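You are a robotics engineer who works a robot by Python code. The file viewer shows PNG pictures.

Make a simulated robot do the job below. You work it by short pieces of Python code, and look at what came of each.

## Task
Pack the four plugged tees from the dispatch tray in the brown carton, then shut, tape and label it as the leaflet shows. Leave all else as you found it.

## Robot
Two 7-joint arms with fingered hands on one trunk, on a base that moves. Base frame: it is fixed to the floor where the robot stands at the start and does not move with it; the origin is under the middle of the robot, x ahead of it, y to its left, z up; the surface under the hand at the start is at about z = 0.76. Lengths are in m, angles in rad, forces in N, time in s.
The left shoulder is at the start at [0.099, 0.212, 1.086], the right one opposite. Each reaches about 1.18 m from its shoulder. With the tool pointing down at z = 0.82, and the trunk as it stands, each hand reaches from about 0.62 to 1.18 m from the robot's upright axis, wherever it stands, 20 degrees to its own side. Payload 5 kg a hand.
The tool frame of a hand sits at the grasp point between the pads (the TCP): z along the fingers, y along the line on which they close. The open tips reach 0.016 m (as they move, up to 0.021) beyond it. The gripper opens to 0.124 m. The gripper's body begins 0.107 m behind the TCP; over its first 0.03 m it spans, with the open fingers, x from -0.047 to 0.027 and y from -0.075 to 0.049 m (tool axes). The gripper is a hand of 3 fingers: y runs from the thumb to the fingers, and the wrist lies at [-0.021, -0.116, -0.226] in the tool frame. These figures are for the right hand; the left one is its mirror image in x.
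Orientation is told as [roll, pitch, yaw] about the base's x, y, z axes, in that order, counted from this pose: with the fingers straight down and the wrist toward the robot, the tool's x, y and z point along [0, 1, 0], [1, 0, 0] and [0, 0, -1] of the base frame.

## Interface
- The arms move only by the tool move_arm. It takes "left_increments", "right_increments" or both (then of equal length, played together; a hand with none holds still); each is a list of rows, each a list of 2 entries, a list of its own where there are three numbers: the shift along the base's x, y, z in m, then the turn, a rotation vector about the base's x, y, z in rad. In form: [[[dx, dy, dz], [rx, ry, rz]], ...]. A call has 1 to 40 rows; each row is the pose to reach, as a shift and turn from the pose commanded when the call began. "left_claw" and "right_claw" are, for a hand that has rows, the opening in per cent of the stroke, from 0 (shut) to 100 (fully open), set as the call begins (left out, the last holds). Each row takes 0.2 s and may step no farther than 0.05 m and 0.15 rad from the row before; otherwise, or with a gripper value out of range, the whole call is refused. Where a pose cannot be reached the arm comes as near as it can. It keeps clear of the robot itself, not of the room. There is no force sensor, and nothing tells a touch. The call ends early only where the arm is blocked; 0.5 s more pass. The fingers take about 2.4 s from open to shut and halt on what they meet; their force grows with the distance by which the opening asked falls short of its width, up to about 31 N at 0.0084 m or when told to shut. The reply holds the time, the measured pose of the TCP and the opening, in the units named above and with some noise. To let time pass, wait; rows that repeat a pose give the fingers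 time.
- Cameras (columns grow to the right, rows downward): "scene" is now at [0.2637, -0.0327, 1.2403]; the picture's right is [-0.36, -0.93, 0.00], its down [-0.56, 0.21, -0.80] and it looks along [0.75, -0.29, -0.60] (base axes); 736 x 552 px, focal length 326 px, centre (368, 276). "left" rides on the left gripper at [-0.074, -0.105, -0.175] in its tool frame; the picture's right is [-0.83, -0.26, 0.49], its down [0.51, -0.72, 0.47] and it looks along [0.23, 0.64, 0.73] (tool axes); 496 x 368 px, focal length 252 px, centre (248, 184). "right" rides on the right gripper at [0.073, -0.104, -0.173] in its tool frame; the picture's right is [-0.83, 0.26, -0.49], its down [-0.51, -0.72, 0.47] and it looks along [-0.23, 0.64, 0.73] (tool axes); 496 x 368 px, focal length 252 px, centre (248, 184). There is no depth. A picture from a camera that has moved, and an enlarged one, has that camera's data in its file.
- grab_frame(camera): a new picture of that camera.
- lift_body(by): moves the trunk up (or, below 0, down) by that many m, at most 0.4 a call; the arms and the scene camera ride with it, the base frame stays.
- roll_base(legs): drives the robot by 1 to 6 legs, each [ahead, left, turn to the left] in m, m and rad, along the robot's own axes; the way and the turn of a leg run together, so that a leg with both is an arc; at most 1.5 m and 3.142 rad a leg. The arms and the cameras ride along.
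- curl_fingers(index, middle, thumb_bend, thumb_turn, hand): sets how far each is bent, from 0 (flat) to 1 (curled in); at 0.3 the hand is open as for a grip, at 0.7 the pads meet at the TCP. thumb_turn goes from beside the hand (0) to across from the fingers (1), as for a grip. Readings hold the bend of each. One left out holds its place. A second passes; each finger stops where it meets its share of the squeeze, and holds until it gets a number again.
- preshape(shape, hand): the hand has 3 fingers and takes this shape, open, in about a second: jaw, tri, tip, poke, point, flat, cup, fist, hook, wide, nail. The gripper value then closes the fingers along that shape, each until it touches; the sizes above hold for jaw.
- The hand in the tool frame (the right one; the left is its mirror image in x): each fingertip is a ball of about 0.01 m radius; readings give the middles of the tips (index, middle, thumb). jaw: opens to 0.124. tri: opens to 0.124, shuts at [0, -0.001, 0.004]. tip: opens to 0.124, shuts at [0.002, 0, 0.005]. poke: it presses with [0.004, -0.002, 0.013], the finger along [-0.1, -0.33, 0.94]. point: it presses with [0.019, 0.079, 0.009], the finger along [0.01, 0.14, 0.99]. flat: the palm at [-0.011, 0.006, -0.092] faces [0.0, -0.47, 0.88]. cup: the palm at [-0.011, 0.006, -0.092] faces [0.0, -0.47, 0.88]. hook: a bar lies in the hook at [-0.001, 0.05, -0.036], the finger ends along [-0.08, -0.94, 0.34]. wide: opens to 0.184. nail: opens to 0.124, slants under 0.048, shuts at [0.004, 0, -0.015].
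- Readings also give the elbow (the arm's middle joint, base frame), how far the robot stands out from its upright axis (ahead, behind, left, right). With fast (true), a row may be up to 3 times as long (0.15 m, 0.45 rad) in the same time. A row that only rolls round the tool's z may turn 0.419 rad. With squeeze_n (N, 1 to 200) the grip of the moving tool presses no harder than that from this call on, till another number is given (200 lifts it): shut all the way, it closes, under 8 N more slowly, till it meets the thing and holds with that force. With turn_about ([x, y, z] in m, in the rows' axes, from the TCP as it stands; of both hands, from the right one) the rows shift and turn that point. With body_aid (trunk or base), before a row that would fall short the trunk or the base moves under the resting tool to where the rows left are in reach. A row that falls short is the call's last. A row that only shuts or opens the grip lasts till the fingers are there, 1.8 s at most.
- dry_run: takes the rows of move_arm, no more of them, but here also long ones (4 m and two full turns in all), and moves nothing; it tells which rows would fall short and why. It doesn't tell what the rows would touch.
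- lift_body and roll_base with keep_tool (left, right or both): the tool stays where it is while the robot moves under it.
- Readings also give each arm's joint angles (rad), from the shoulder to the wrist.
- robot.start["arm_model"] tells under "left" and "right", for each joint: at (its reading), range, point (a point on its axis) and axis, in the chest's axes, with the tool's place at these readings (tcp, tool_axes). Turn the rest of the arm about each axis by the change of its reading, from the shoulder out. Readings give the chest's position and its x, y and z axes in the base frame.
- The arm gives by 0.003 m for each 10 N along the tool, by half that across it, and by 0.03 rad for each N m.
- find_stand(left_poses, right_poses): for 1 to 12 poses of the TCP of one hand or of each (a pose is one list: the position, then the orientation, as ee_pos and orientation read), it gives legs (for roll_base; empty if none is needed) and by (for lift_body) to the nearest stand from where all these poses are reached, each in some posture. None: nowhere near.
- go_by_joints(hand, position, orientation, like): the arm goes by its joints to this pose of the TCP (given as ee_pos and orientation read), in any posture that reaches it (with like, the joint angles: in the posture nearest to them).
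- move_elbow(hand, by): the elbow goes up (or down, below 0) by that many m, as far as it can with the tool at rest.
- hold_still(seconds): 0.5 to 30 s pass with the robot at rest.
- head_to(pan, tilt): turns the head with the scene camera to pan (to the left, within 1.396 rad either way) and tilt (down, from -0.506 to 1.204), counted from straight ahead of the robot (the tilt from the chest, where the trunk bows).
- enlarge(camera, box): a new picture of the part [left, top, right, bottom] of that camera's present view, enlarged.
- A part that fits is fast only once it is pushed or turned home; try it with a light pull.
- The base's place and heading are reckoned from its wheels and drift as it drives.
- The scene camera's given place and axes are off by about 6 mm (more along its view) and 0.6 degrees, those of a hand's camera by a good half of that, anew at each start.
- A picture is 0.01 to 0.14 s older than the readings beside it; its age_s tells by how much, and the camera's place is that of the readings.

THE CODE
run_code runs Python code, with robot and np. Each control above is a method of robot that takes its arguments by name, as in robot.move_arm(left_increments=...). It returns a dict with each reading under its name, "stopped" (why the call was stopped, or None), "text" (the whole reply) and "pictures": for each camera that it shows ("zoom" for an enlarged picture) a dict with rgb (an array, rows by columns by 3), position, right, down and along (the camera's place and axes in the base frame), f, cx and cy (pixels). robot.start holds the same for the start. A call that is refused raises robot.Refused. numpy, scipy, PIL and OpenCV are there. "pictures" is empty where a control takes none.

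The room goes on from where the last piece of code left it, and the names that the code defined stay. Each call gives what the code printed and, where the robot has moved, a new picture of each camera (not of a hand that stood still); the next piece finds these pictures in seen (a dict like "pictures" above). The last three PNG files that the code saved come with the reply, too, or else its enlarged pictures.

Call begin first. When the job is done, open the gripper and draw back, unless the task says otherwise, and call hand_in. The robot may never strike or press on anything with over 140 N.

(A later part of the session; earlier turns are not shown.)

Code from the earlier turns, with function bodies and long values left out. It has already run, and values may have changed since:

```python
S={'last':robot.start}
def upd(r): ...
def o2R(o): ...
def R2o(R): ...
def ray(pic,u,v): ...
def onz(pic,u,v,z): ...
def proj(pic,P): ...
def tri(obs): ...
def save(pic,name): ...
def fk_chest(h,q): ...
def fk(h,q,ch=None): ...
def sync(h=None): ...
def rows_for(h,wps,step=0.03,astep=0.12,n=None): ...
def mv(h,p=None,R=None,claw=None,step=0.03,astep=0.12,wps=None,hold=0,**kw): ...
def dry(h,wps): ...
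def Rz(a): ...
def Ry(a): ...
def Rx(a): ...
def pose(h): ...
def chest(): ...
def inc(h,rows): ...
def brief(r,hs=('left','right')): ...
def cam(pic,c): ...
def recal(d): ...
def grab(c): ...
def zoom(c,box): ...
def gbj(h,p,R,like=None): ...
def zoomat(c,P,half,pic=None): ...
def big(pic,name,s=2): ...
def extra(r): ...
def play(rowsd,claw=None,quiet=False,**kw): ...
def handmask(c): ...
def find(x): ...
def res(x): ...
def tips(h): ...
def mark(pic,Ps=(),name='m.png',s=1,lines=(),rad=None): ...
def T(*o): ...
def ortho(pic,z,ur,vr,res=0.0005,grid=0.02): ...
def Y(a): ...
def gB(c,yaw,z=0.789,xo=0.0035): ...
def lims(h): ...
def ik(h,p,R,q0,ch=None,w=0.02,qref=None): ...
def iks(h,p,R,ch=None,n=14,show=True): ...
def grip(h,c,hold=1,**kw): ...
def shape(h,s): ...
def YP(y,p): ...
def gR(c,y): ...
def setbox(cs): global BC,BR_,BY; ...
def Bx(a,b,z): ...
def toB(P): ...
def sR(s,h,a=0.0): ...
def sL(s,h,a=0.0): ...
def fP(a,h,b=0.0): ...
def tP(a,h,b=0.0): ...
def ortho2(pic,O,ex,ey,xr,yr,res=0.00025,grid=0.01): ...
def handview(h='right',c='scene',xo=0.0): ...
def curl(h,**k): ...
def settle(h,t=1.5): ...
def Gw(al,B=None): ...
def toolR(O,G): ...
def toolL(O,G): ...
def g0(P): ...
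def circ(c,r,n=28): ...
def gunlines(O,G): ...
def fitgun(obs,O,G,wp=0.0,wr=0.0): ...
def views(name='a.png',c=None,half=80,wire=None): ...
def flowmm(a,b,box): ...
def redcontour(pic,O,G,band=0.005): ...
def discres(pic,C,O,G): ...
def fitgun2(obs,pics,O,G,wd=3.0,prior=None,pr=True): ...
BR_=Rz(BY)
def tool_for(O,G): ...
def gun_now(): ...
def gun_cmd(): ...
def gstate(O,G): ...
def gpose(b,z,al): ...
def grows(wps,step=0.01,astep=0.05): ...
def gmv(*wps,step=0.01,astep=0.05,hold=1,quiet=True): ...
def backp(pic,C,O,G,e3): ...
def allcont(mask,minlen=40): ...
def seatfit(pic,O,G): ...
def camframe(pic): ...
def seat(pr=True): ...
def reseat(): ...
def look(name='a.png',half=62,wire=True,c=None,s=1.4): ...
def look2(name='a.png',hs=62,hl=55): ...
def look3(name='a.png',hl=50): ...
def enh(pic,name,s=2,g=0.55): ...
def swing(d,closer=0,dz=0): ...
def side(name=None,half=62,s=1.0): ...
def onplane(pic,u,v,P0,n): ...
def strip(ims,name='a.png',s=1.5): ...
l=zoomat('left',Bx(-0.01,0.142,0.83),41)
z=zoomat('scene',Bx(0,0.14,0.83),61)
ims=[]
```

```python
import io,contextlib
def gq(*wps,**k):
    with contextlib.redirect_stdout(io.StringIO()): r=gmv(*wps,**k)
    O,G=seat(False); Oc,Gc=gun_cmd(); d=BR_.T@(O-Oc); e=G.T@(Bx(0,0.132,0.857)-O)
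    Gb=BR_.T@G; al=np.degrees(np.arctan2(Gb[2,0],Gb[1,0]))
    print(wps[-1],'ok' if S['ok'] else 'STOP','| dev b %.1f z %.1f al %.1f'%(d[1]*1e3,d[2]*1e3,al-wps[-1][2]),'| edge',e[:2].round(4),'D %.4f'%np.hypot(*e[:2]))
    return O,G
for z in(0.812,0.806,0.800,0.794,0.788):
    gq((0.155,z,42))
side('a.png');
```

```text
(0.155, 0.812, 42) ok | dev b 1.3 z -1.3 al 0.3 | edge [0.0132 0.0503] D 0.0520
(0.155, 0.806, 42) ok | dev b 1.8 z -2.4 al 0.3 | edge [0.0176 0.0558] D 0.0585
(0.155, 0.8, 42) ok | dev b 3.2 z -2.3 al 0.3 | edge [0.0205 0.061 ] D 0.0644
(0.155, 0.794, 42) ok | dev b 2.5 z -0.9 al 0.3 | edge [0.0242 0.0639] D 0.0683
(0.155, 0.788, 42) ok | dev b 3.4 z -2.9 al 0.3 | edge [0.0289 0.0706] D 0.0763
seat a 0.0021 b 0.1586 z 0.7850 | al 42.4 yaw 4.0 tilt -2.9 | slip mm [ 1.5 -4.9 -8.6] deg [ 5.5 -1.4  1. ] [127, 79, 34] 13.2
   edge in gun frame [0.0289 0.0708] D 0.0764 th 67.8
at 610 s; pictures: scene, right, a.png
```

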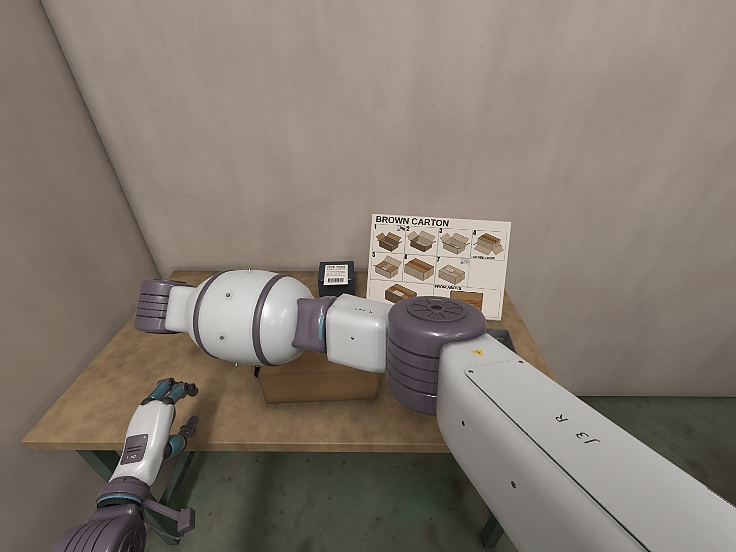

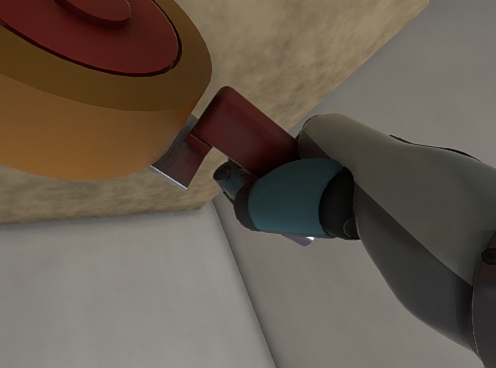

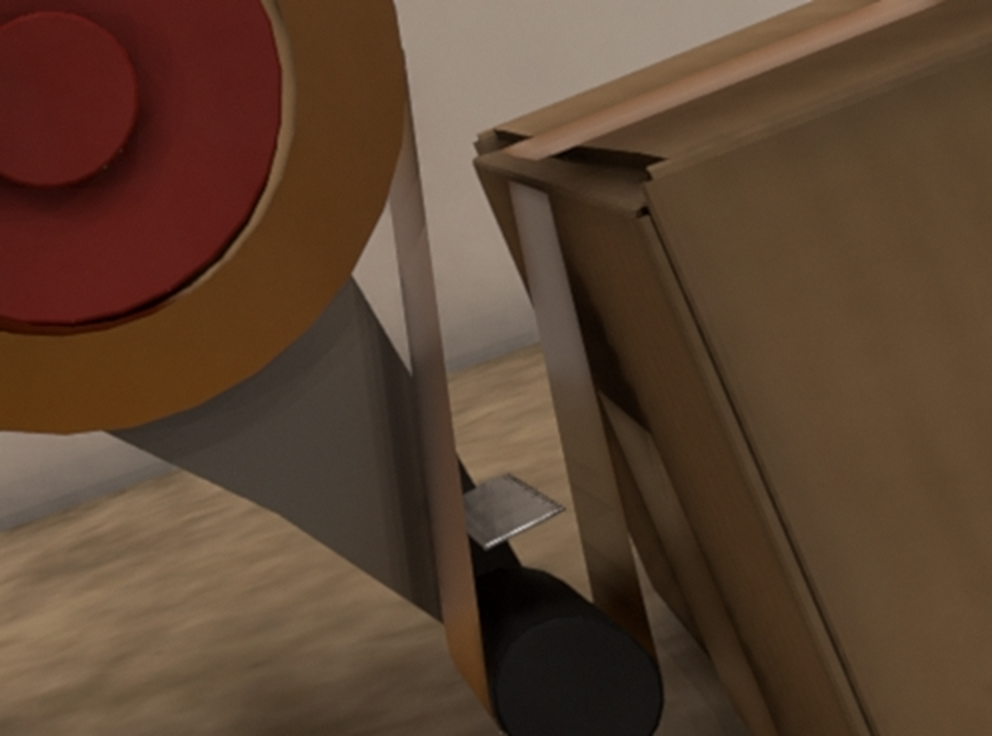

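```python
def sv(half=45,c=None):
    l=zoomat('left',Bx(0,0.142,0.835) if c is None else c,half); S['zl']=l; return l['rgb'].astype(np.uint8)
ims=[]
gq((0.155,0.800,42),(0.153,0.800,58)); 
gq((0.150,0.8035,58)); ims.append(sv())
gq((0.148,0.807,58)); ims.append(sv())
strip(ims)
```

```text
(0.153, 0.8, 58) ok | dev b 1.9 z 1.5 al -0.1 | edge [0.0348 0.0486] D 0.0598
(0.15, 0.8035, 58) ok | dev b 3.3 z 1.1 al -0.2 | edge [0.0331 0.0459] D 0.0566
(0.148, 0.807, 58) ok | dev b 3.3 z -0.8 al 0.2 | edge [0.033  0.0428] D 0.0540
at 614 s; pictures: scene, right, a.png
```

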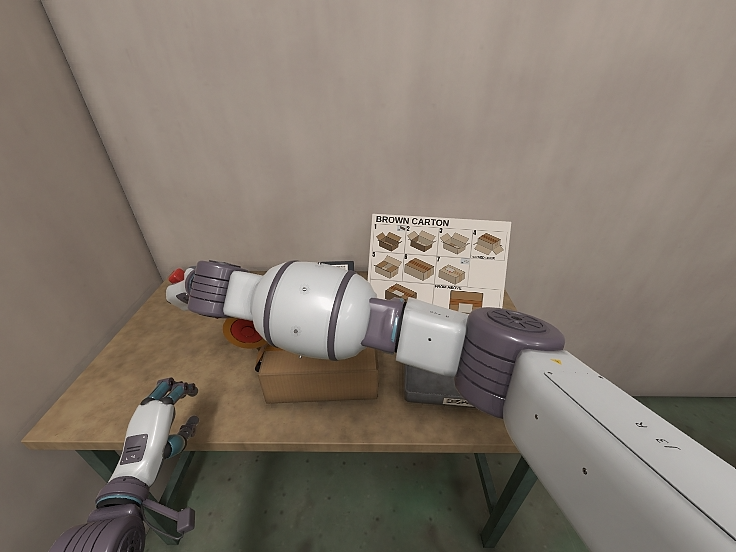

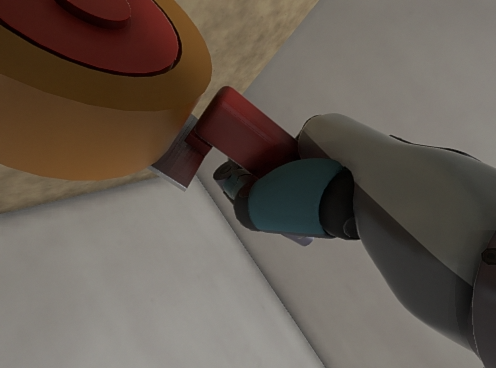

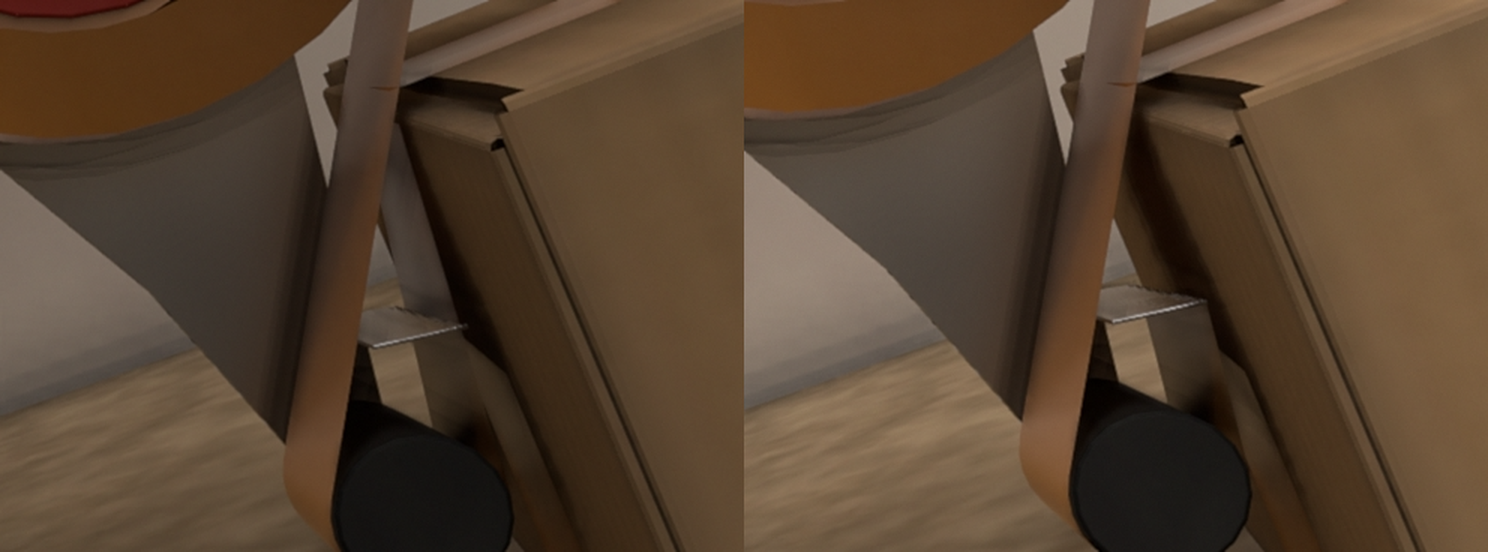

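```python
gq((0.158,0.807,54),(0.175,0.807,48))
l=zoomat('left',Bx(0,0.145,0.835),55); enh(l,'a.png',2.2)
```

```text
(0.175, 0.807, 48) ok | dev b 1.0 z -0.3 al 0.1 | edge [0.0081 0.0657] D 0.0662
at 616 s; pictures: scene, right, a.png
```

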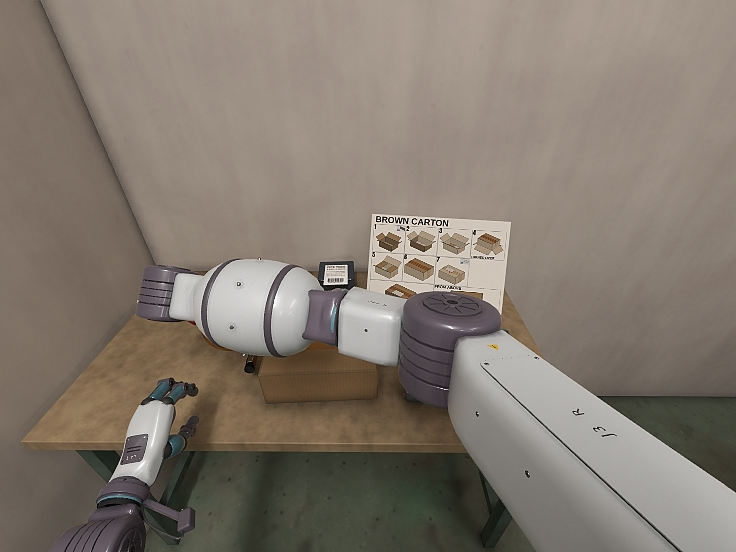

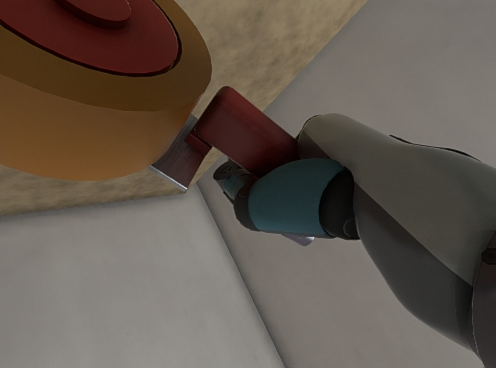

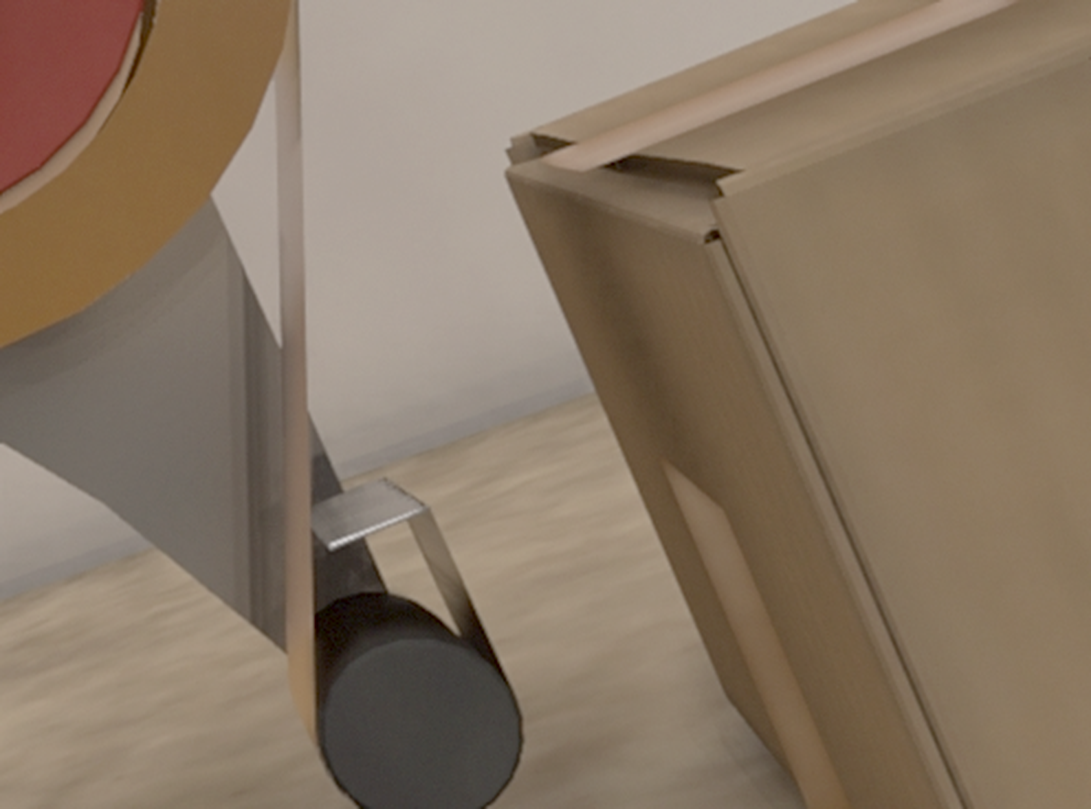

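```python
gq((0.20,0.83,55),(0.23,0.87,70),step=0.02,astep=0.08)
l=zoomat('left',Bx(0,0.13,0.85),41); enh(l,'a.png',2.0)
mv('left',wps=[swing(14,0.05,-0.01),swing(-5,0.0,0)],hold=1)
l=zoomat('left',Bx(0,0.13,0.83),41); enh(l,'b.png',2.0)
z=zoomat('scene',Bx(0,0.11,0.86),61); enh(z,'c.png',1.3)
```

```text
(0.23, 0.87, 70) ok | dev b -0.1 z 1.3 al 0.2 | edge [-0.0467  0.0868] D 0.0985
left p [0.429  0.4959 0.8802] o [-0.224 -0.884 -0.258] w 0.0358 err [0.6 0.1 0.2] [-0.002  0.002  0.003] elb [-0.177  0.673  1.126] q [-0.155, 1.215, 0.045, 1.794, 0.567, 0.457, 0.639]
at 620 s; pictures: scene, right, left, a.png, b.png, c.png
```

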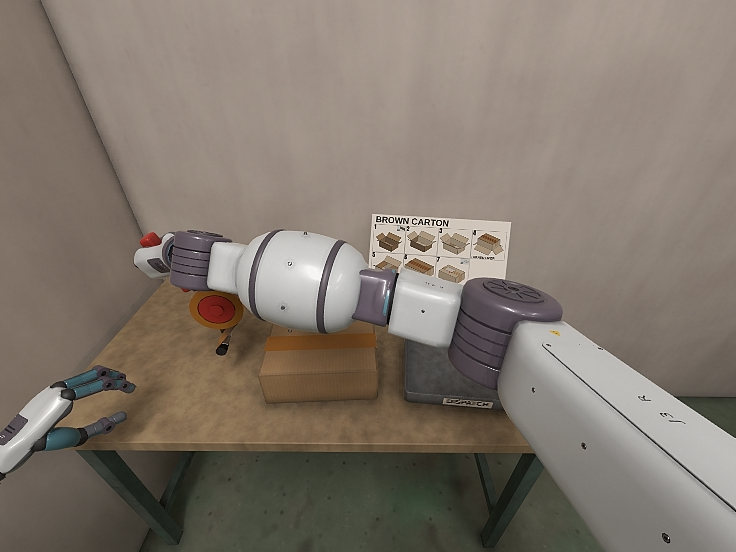

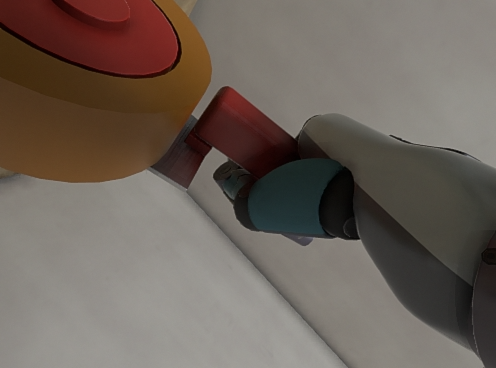

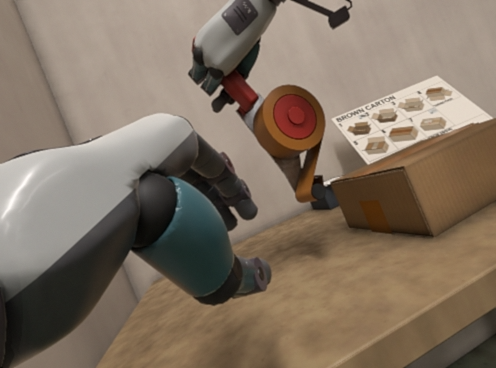

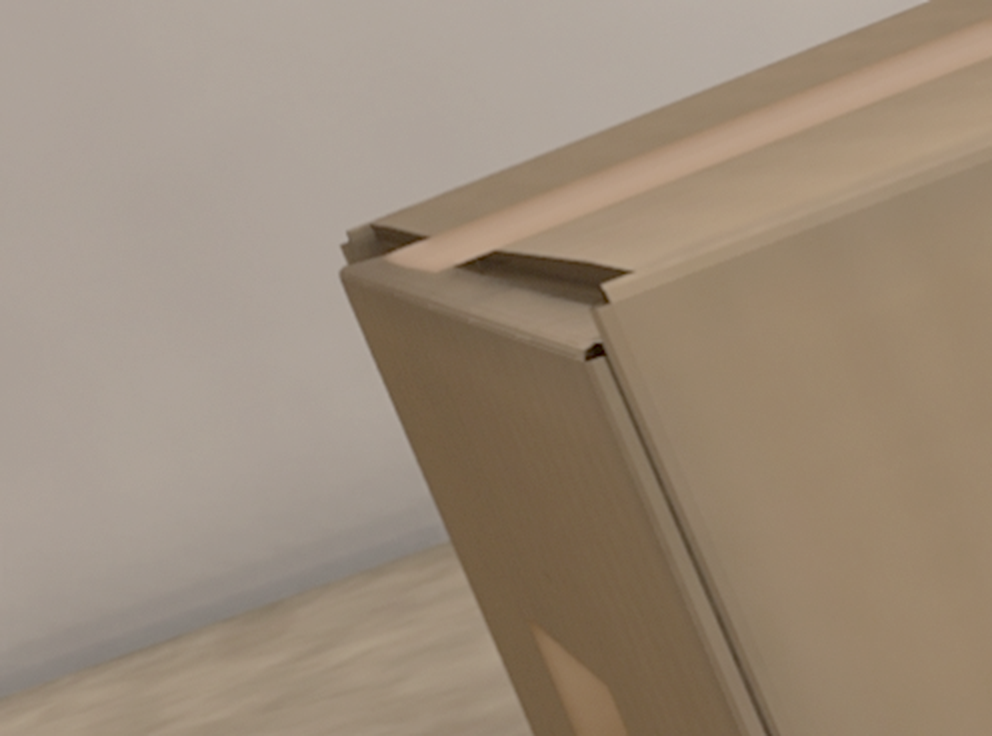

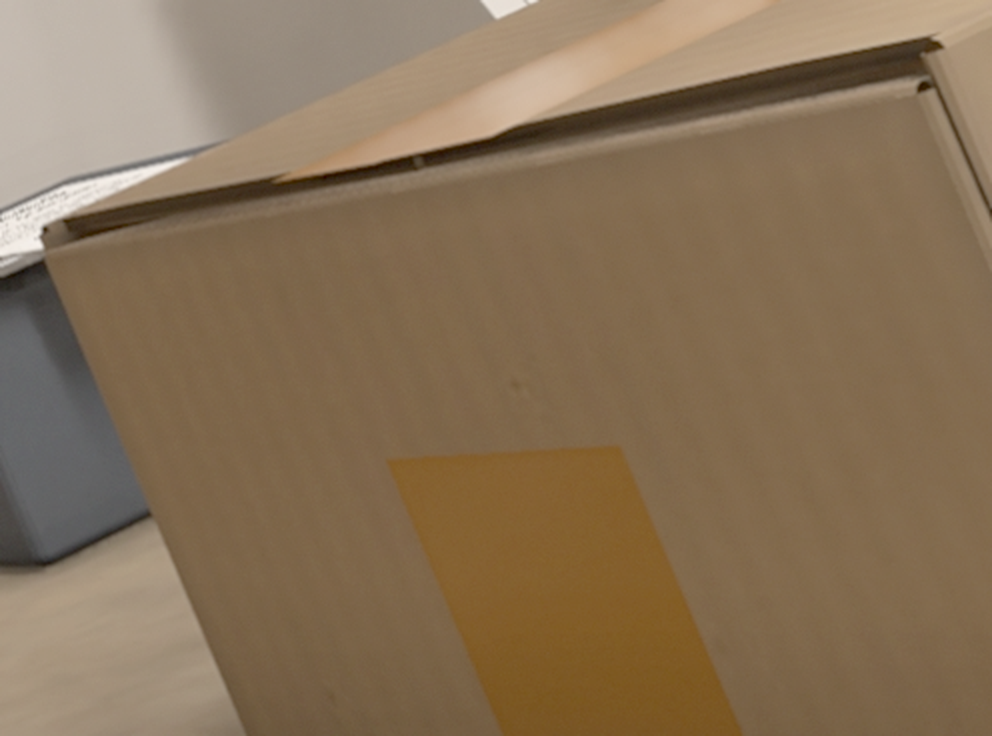

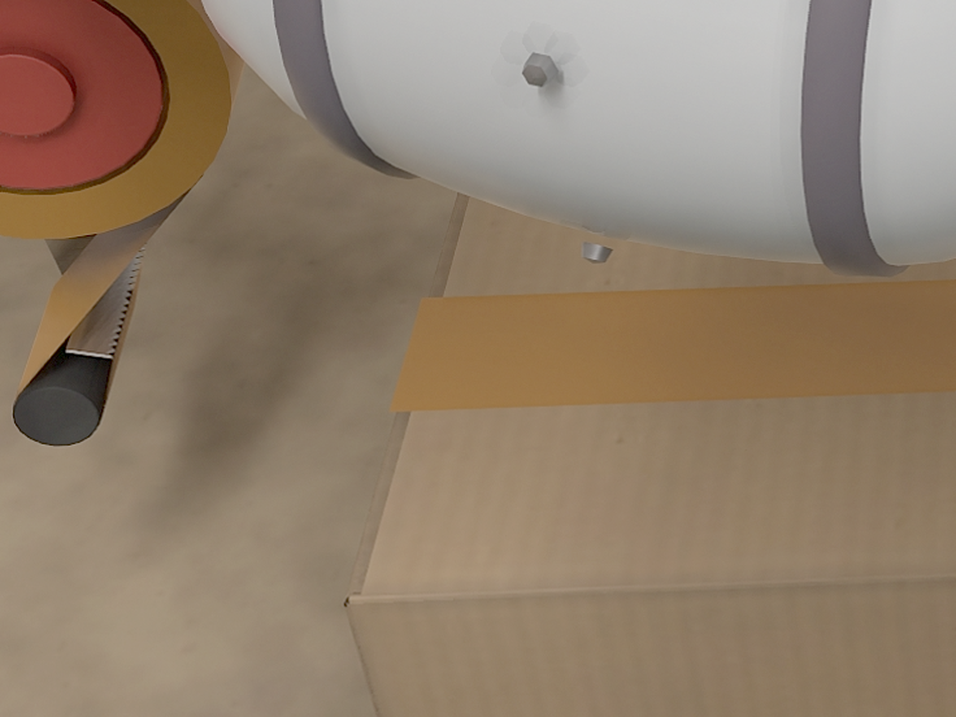

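```python
pic=grab('right'); cp,cR=camframe(pic); O,G=gun_now()
cpg=G.T@(cp-O); cRg=G.T@cR; print(cpg.round(3),cRg.round(2))
def campose(O,G): 
    R=G@cRg; return dict(position=O+G@cpg,right=R[:,0],down=R[:,1],along=R[:,2],f=pic['f'],cx=pic['cx'],cy=pic['cy'])
for b,z,al in[(-0.17,0.83,100),(-0.2,0.9,30),(-0.3,0.9,30),(-0.3,0.9,50),(-0.35,0.85,50),(-0.4,0.9,30),(-0.45,0.85,40)]:
    c=campose(*gpose(b,z,al)); P=Bx(0,-0.132,0.83)
    print((b,z,al),toB(c['position']).round(3),(BR_.T@c['along']).round(2),proj(c,P).round(), round((P-c['position'])@c['along'],2))
print(pose('right'), [k for k in S.keys()])
```

```text
[ 0.173  0.169 -0.083] [[ 0.81  0.53  0.25]
 [-0.18  0.63 -0.75]
 [-0.56  0.56  0.61]]
(-0.17, 0.83, 100) [-0.073 -0.368  0.968] [0.59 0.71 0.4 ] [   8. -119.] 0.15
(-0.2, 0.9, 30) [-0.081 -0.136  1.13 ] [ 0.62  0.61 -0.5 ] [110. -71.] 0.2
(-0.3, 0.9, 30) [-0.081 -0.236  1.13 ] [ 0.62  0.61 -0.5 ] [216.   2.] 0.26
(-0.3, 0.9, 50) [-0.08  -0.32   1.139] [ 0.61  0.75 -0.27] [180. -38.] 0.27
(-0.35, 0.85, 50) [-0.08  -0.37   1.089] [ 0.61  0.75 -0.27] [234.  10.] 0.3
(-0.4, 0.9, 30) [-0.081 -0.336  1.13 ] [ 0.62  0.61 -0.5 ] [282.  48.] 0.33
(-0.45, 0.85, 40) [-0.08  -0.428  1.088] [ 0.61  0.69 -0.39] [301.  61.] 0.35
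(array([0.6668, 0.4225, 1.1201]), array([[ 0.0982, -0.2248,  0.9694],
       [-0.3453,  0.9059,  0.245 ],
       [-0.9333, -0.3588,  0.0114]])) ['last', 'ok', 'zs', 'r', 'l', 'rpic', 'zl']
at 620 s; pictures: none, as the robot has not moved
```

```python
r=upd(robot.head_to(pan=-0.72,tilt=0.45))
s=grab('scene'); print(toB(s['position']))
z=zoomat('scene',Bx(0,-0.132,0.82),61); enh(z,'a.png',1.5)
```

```text
[-0.598  -0.1531  1.4619]
at 622 s; pictures: scene, a.png
```

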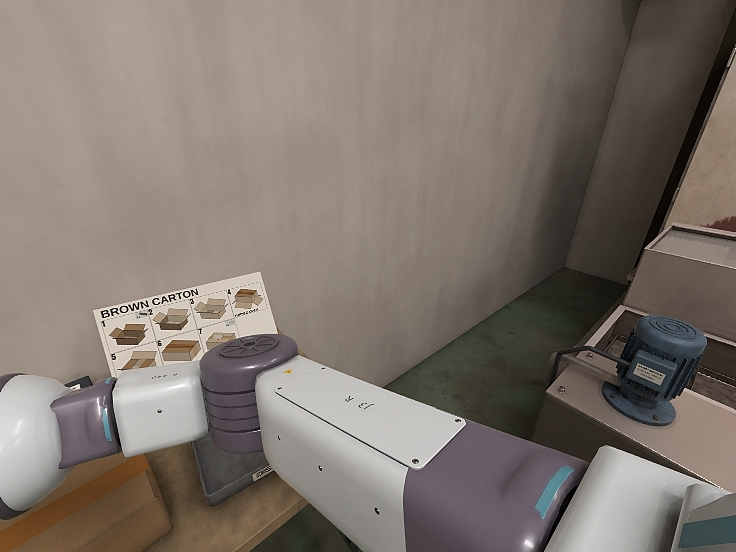

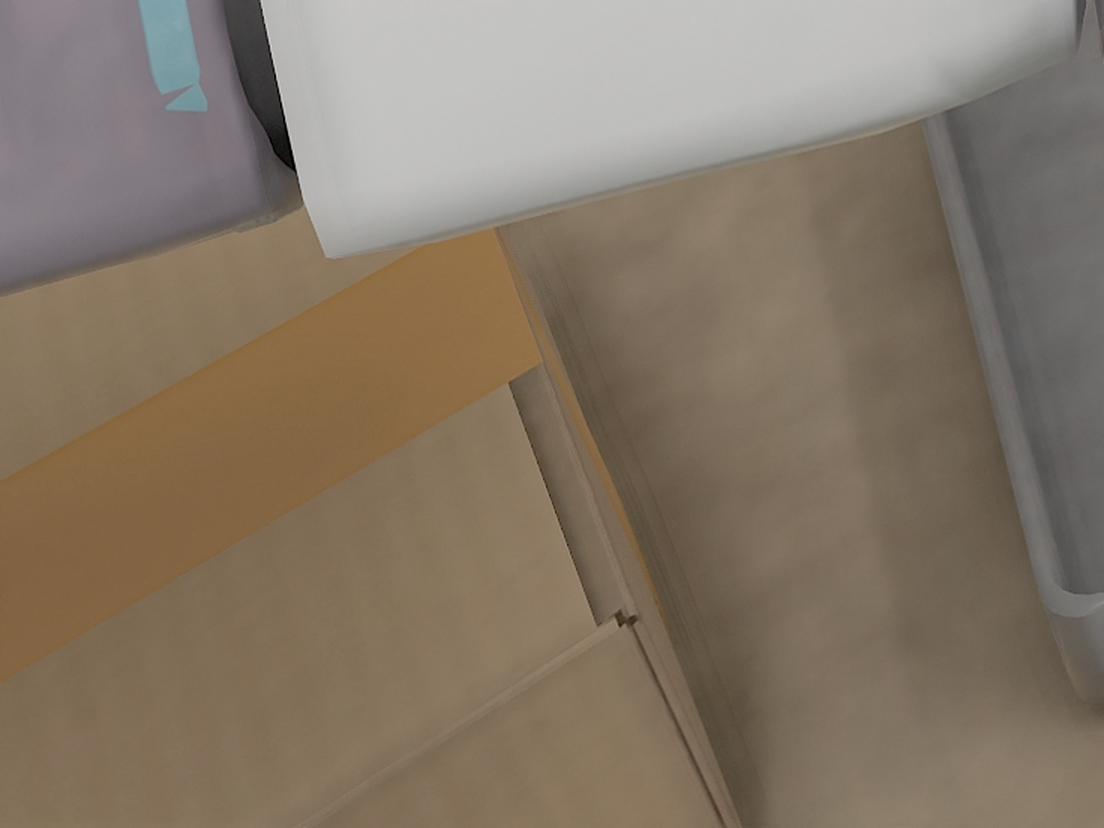

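```python
r=upd(robot.head_to(pan=0,tilt=0.6))
gq((0.22,0.93,75),(0.10,0.96,85),(-0.10,0.96,100),(-0.19,0.93,103),step=0.025,astep=0.08)
print(S['last']['right_joint angles'])
z=zoom('scene',[368,205,520,325]); enh(z,'a.png',1.6)
```

```text
(-0.19, 0.93, 103) ok | dev b -6.5 z -0.9 al -2.0 | edge [-0.1333 -0.3053] D 0.3331
[1.365, 0.942, -1.031, 1.742, 0.26, 0.211, -0.473]
at 629 s; pictures: scene, right, a.png
```

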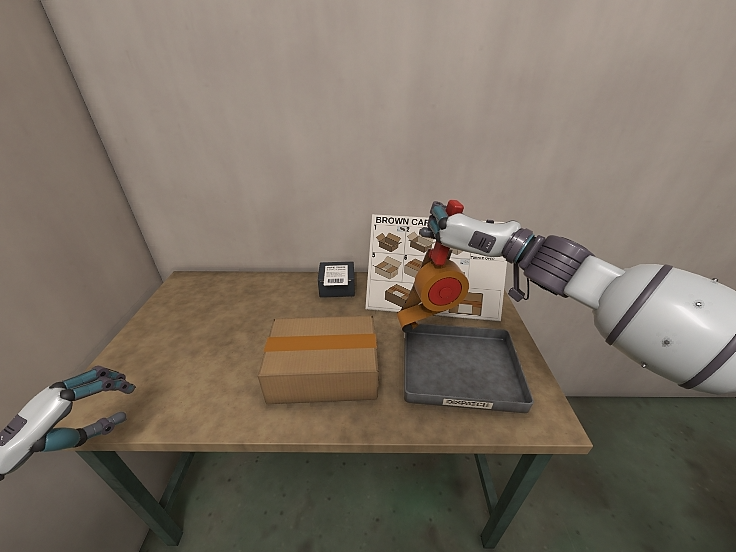

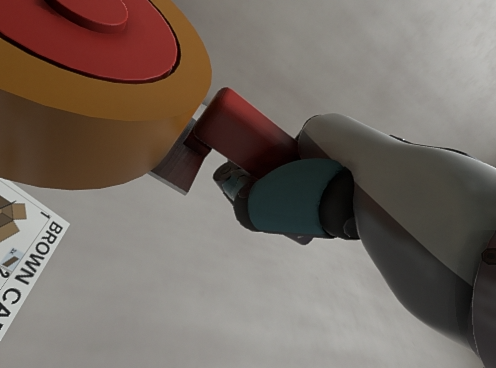

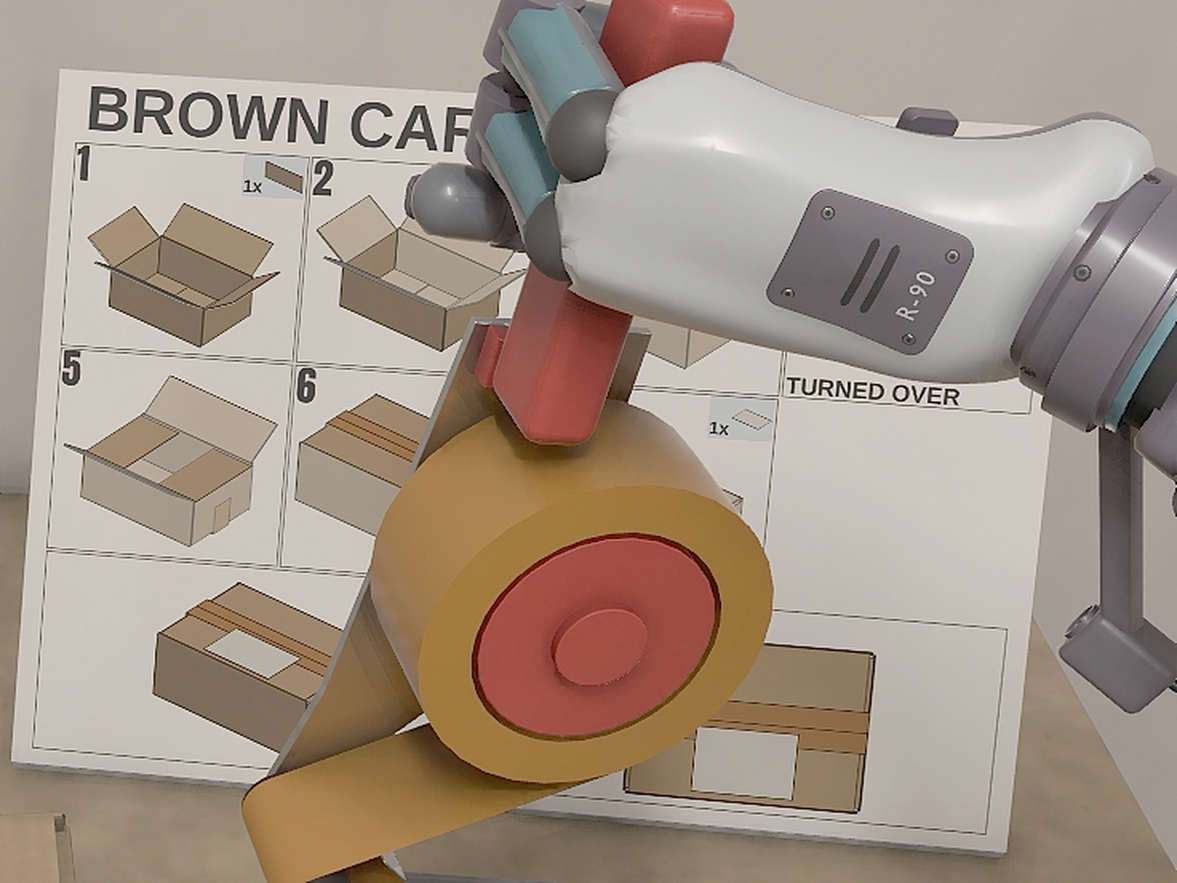

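```python
def boxlines():
    L=[[Bx(a,b,0.865) for a,b in[(-0.091,-0.127),(-0.091,0.127),(0.091,0.127),(0.091,-0.127),(-0.091,-0.127)]],
       [Bx(-0.091,0.132,0.857),Bx(-0.091,0.132,0.76),Bx(-0.091,-0.132,0.76),Bx(-0.091,-0.132,0.857)],
       [Bx(-0.091,0.132,0.857),Bx(0.091,0.132,0.857)],[Bx(-0.091,-0.132,0.857),Bx(0.091,-0.132,0.857)]]
    return L
z=zoomat('scene',Bx(0,0,0.83),72); mark(z,[],'a.png',1.7,boxlines());
```

```text
at 629 s; pictures: a.png
```

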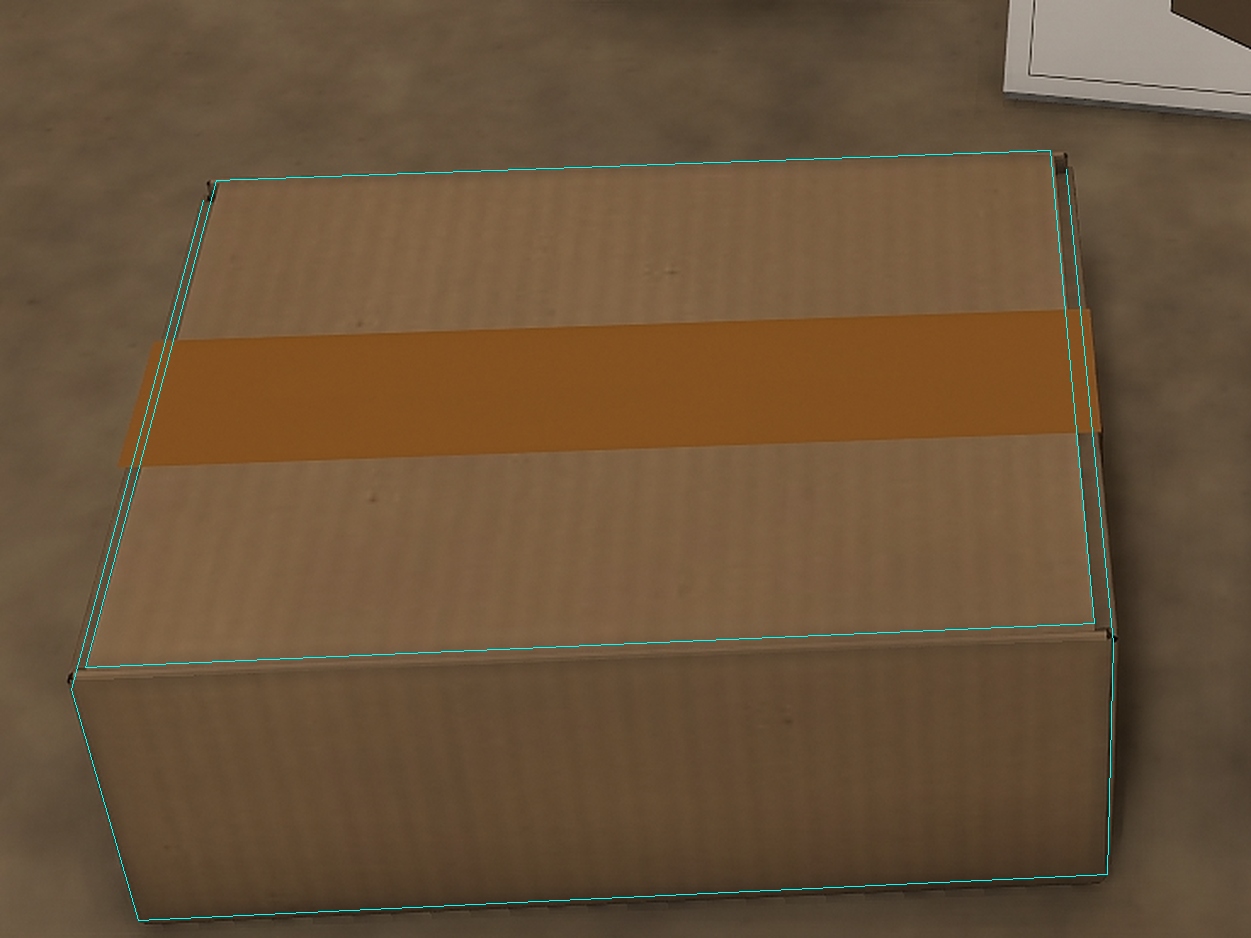

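```python
q0=S['last']['left_joint angles']
for y,p_ in[(-50,-45),(-65,-45),(-80,-45),(-65,-35),(-80,-35)]:
    for z in(0.87,0.82):
        q,e,m,pts=ik('left',Bx(0,0.155,z),YP(y,p_),q0); print(y,p_,z,q.round(2),round(e,4),round(m,2),'elb',pts[3].round(2),'wr',pts[5].round(2))
```

```text
-50 -45 0.87 [ 1.12  1.04 -1.09  1.53 -0.09  0.46  1.17] 0.0 0.99 elb [0.07 0.63 1.09] wr [0.46 0.48 0.95]
-50 -45 0.82 [ 1.06  0.98 -1.07  1.44 -0.07  0.51  1.09] 0.0 1.08 elb [0.07 0.61 1.06] wr [0.46 0.48 0.9 ]
-65 -45 0.87 [ 1.17  0.95 -1.05  1.32 -0.33  0.83  1.34] 0.0 1.17 elb [0.1  0.6  1.08] wr [0.52 0.51 0.95]
-65 -45 0.82 [ 1.13  0.9  -1.06  1.22 -0.31  0.87  1.25] 0.0 1.13 elb [0.11 0.58 1.06] wr [0.52 0.51 0.9 ]
-80 -45 0.87 [ 1.24  0.82 -1.01  1.07 -0.48  1.22  1.37] 0.0 0.79 elb [0.15 0.56 1.07] wr [0.58 0.52 0.95]
-80 -45 0.82 [ 1.22  0.76 -1.04  0.96 -0.47  1.26  1.29] 0.0 0.75 elb [0.16 0.54 1.05] wr [0.58 0.52 0.9 ]
-65 -35 0.87 [ 1.29  0.99 -1.19  1.38 -0.5   0.75  1.53] 0.0 1.13 elb [0.11 0.61 1.11] wr [0.52 0.49 0.99]
-65 -35 0.82 [ 1.25  0.94 -1.2   1.3  -0.46  0.77  1.43] 0.0 1.21 elb [0.12 0.6  1.09] wr [0.52 0.49 0.94]
-80 -35 0.87 [ 1.31  0.86 -1.08  1.16 -0.62  1.13  1.49] 0.0 0.87 elb [0.15 0.57 1.09] wr [0.58 0.51 0.99]
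-80 -35 0.82 [ 1.28  0.81 -1.11  1.07 -0.6   1.15  1.4 ] 0.0 0.86 elb [0.16 0.55 1.07] wr [0.58 0.51 0.94]
at 629 s; pictures: none, as the robot has not moved
```

```python
RW=YP(-72,-45)
mv('left',wps=[(np.array([0.50,0.46,0.92]),YP(-35,-45)),(Bx(0,0.23,0.90),RW)],claw=0,hold=2)
mv('left',Bx(-0.002,0.175,0.865),RW,hold=2)
print(np.array([toB(t) for t in tips('left')]).round(4))
z=zoomat('scene',Bx(0,0.15,0.85),61); enh(z,'a.png',1.3)
```

```text
left p [0.5963 0.3569 0.9005] o [-0.005 -0.782 -1.254] w 0.0 err [ 1.8 -0.2  0.5] [ 0.002  0.004 -0.001] elb [0.109 0.594 1.076] q [1.162, 0.923, -0.867, 1.138, -0.497, 1.168, 1.438]
left p [0.5969 0.3028 0.8666] o [-0.005 -0.782 -1.254] w 0.0 err [1.1 0.8 1.6] [ 0.002  0.004 -0.001] elb [0.116 0.575 1.052] q [1.127, 0.871, -0.881, 1.178, -0.517, 1.08, 1.417]
[[-0.0069  0.1659  0.8682]
 [ 0.0129  0.1749  0.8666]
 [-0.0006  0.1774  0.8622]]
at 633 s; pictures: scene, left, a.png
```

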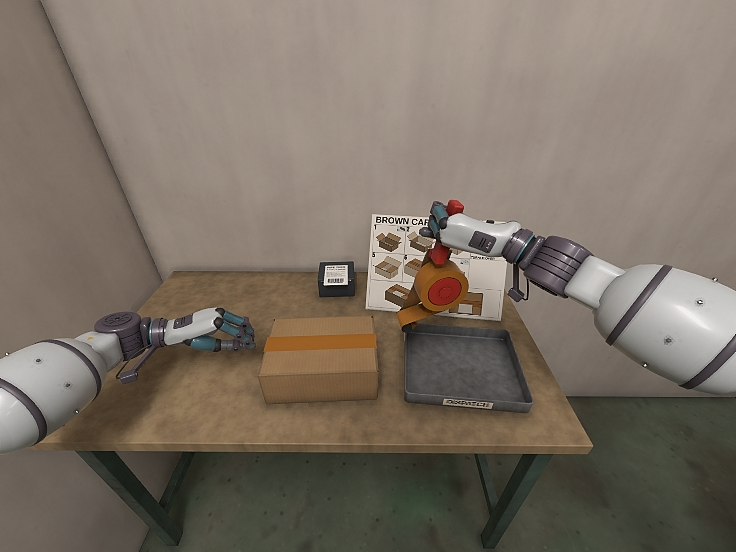

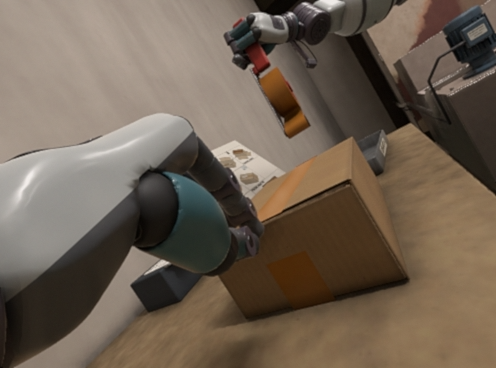

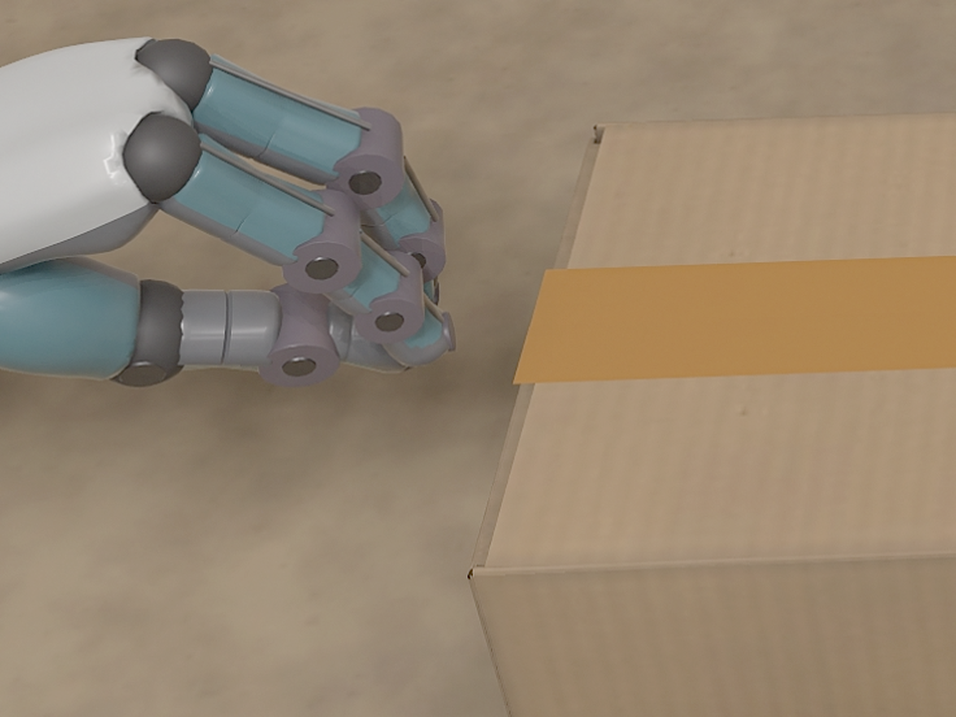

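```python
mv('left',wps=[(Bx(0.003,0.16,0.885),RW),(Bx(0.003,0.135,0.885),RW),(Bx(0.003,0.135,0.872),RW),(Bx(0.003,0.145,0.867),RW),(Bx(0.003,0.149,0.856),RW)],step=0.008,hold=1)
print(np.array([toB(t) for t in tips('left')]).round(4))
mv('left',Bx(0.003,0.149,0.82),RW,step=0.006,hold=1)
print(np.array([toB(t) for t in tips('left')]).round(4))
mv('left',Bx(0.003,0.19,0.84),RW,step=0.02,hold=1)
l=zoomat('left',Bx(0,0.13,0.83),70); enh(l,'a.png',2.0)
z=zoomat('scene',Bx(0,0,0.83),72); mark(z,[],'b.png',1.3,boxlines());
```

```text
left p [0.6033 0.2774 0.8648] o [-0.008 -0.806 -1.249] w 0.0 err [0.9 1.  8.8] [-0.021 -0.001  0.002] elb [0.123 0.564 1.042] q [1.126, 0.836, -0.881, 1.176, -0.515, 1.056, 1.414]
[[-0.0017  0.1337  0.8699]
 [ 0.019   0.1506  0.8622]
 [ 0.0037  0.1492  0.8622]]
left p [0.5997 0.2894 0.8514] o [-0.014 -0.862 -1.253] w 0.0 err [-2.7 13.  31.4] [-0.076 -0.015 -0.007] elb [0.125 0.555 1.03 ] q [1.107, 0.798, -0.853, 1.082, -0.473, 1.138, 1.349]
[[-0.0025  0.1356  0.8664]
 [ 0.0175  0.1625  0.8496]
 [-0.0013  0.161   0.8499]]
left p [0.6002 0.3179 0.8413] o [-0.002 -0.786 -1.255] w 0.0 err [0.4 0.6 1.3] [-0.001  0.001  0.   ] elb [0.119 0.567 1.041] q [1.121, 0.84, -0.874, 1.086, -0.511, 1.136, 1.365]
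at 643 s; pictures: scene, left, a.png, b.png
```

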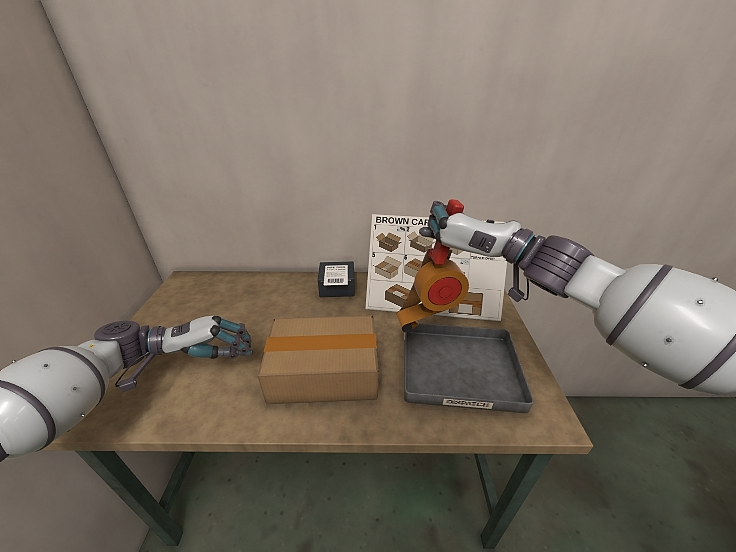

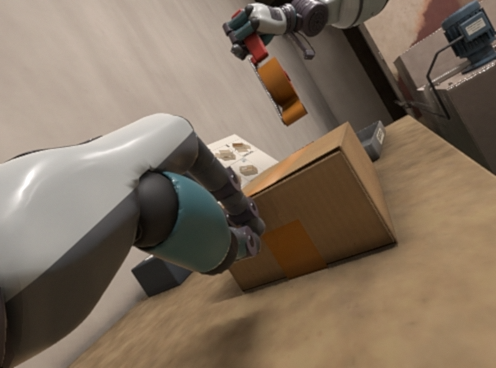

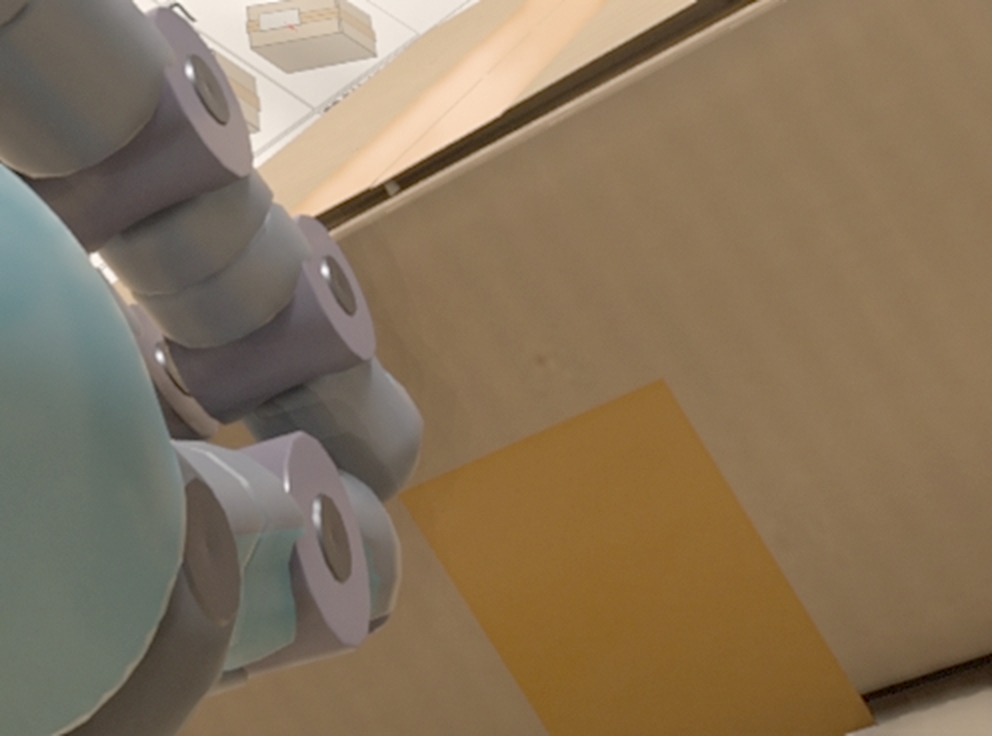

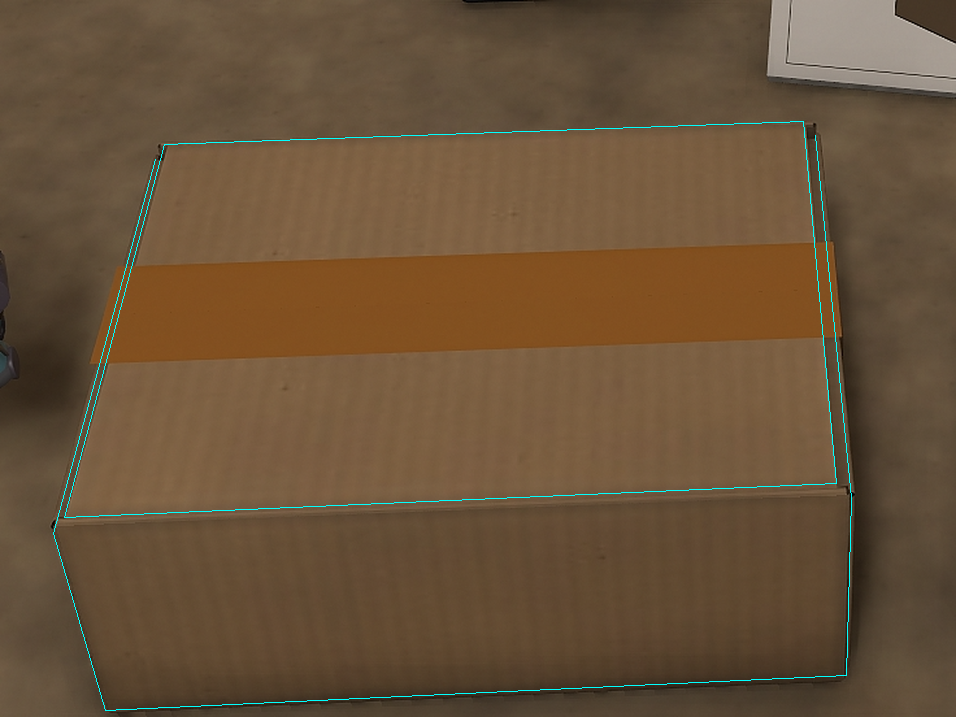

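```python
mv('left',wps=[(Bx(0.003,0.16,0.848),RW),(Bx(0.003,0.1495,0.848),RW)],step=0.008,hold=2)
print(np.array([toB(t) for t in tips('left')]).round(4))
mv('left',Bx(0.003,0.1495,0.822),RW,step=0.005,hold=1)
print(np.array([toB(t) for t in tips('left')]).round(4))
mv('left',Bx(0.02,0.20,0.85),RW,step=0.02,hold=1)
l=zoomat('left',Bx(0,0.13,0.84),70); enh(l,'a.png',2.0)
z=zoomat('scene',Bx(0,0.03,0.865),61); enh(z,'b.png',1.5)
```

```text
left p [0.6024 0.2805 0.8489] o [-0.002 -0.784 -1.257] w 0.0 err [0.1 3.6 0.9] [ 0.001  0.002 -0.002] elb [0.124 0.563 1.039] q [1.122, 0.829, -0.888, 1.157, -0.529, 1.061, 1.398]
[[-0.003   0.1437  0.8487]
 [ 0.0181  0.1533  0.8491]
 [ 0.0052  0.1536  0.8452]]
left p [0.6027 0.2805 0.8235] o [-0.005 -0.786 -1.258] w 0.0 err [0.3 3.6 1.5] [-0.002  0.003 -0.005] elb [0.125 0.554 1.029] q [1.108, 0.799, -0.888, 1.105, -0.529, 1.082, 1.358]
[[-0.0039  0.1438  0.8236]
 [ 0.0195  0.1513  0.8231]
 [ 0.0054  0.1535  0.8198]]
left p [0.6171 0.3263 0.8509] o [-0.003 -0.789 -1.254] w 0.0 err [ 0.8 -2.   0.9] [-0.004  0.001  0.001] elb [0.137 0.558 1.047] q [1.164, 0.815, -0.88, 1.019, -0.522, 1.176, 1.375]
at 653 s; pictures: scene, left, a.png, b.png
```

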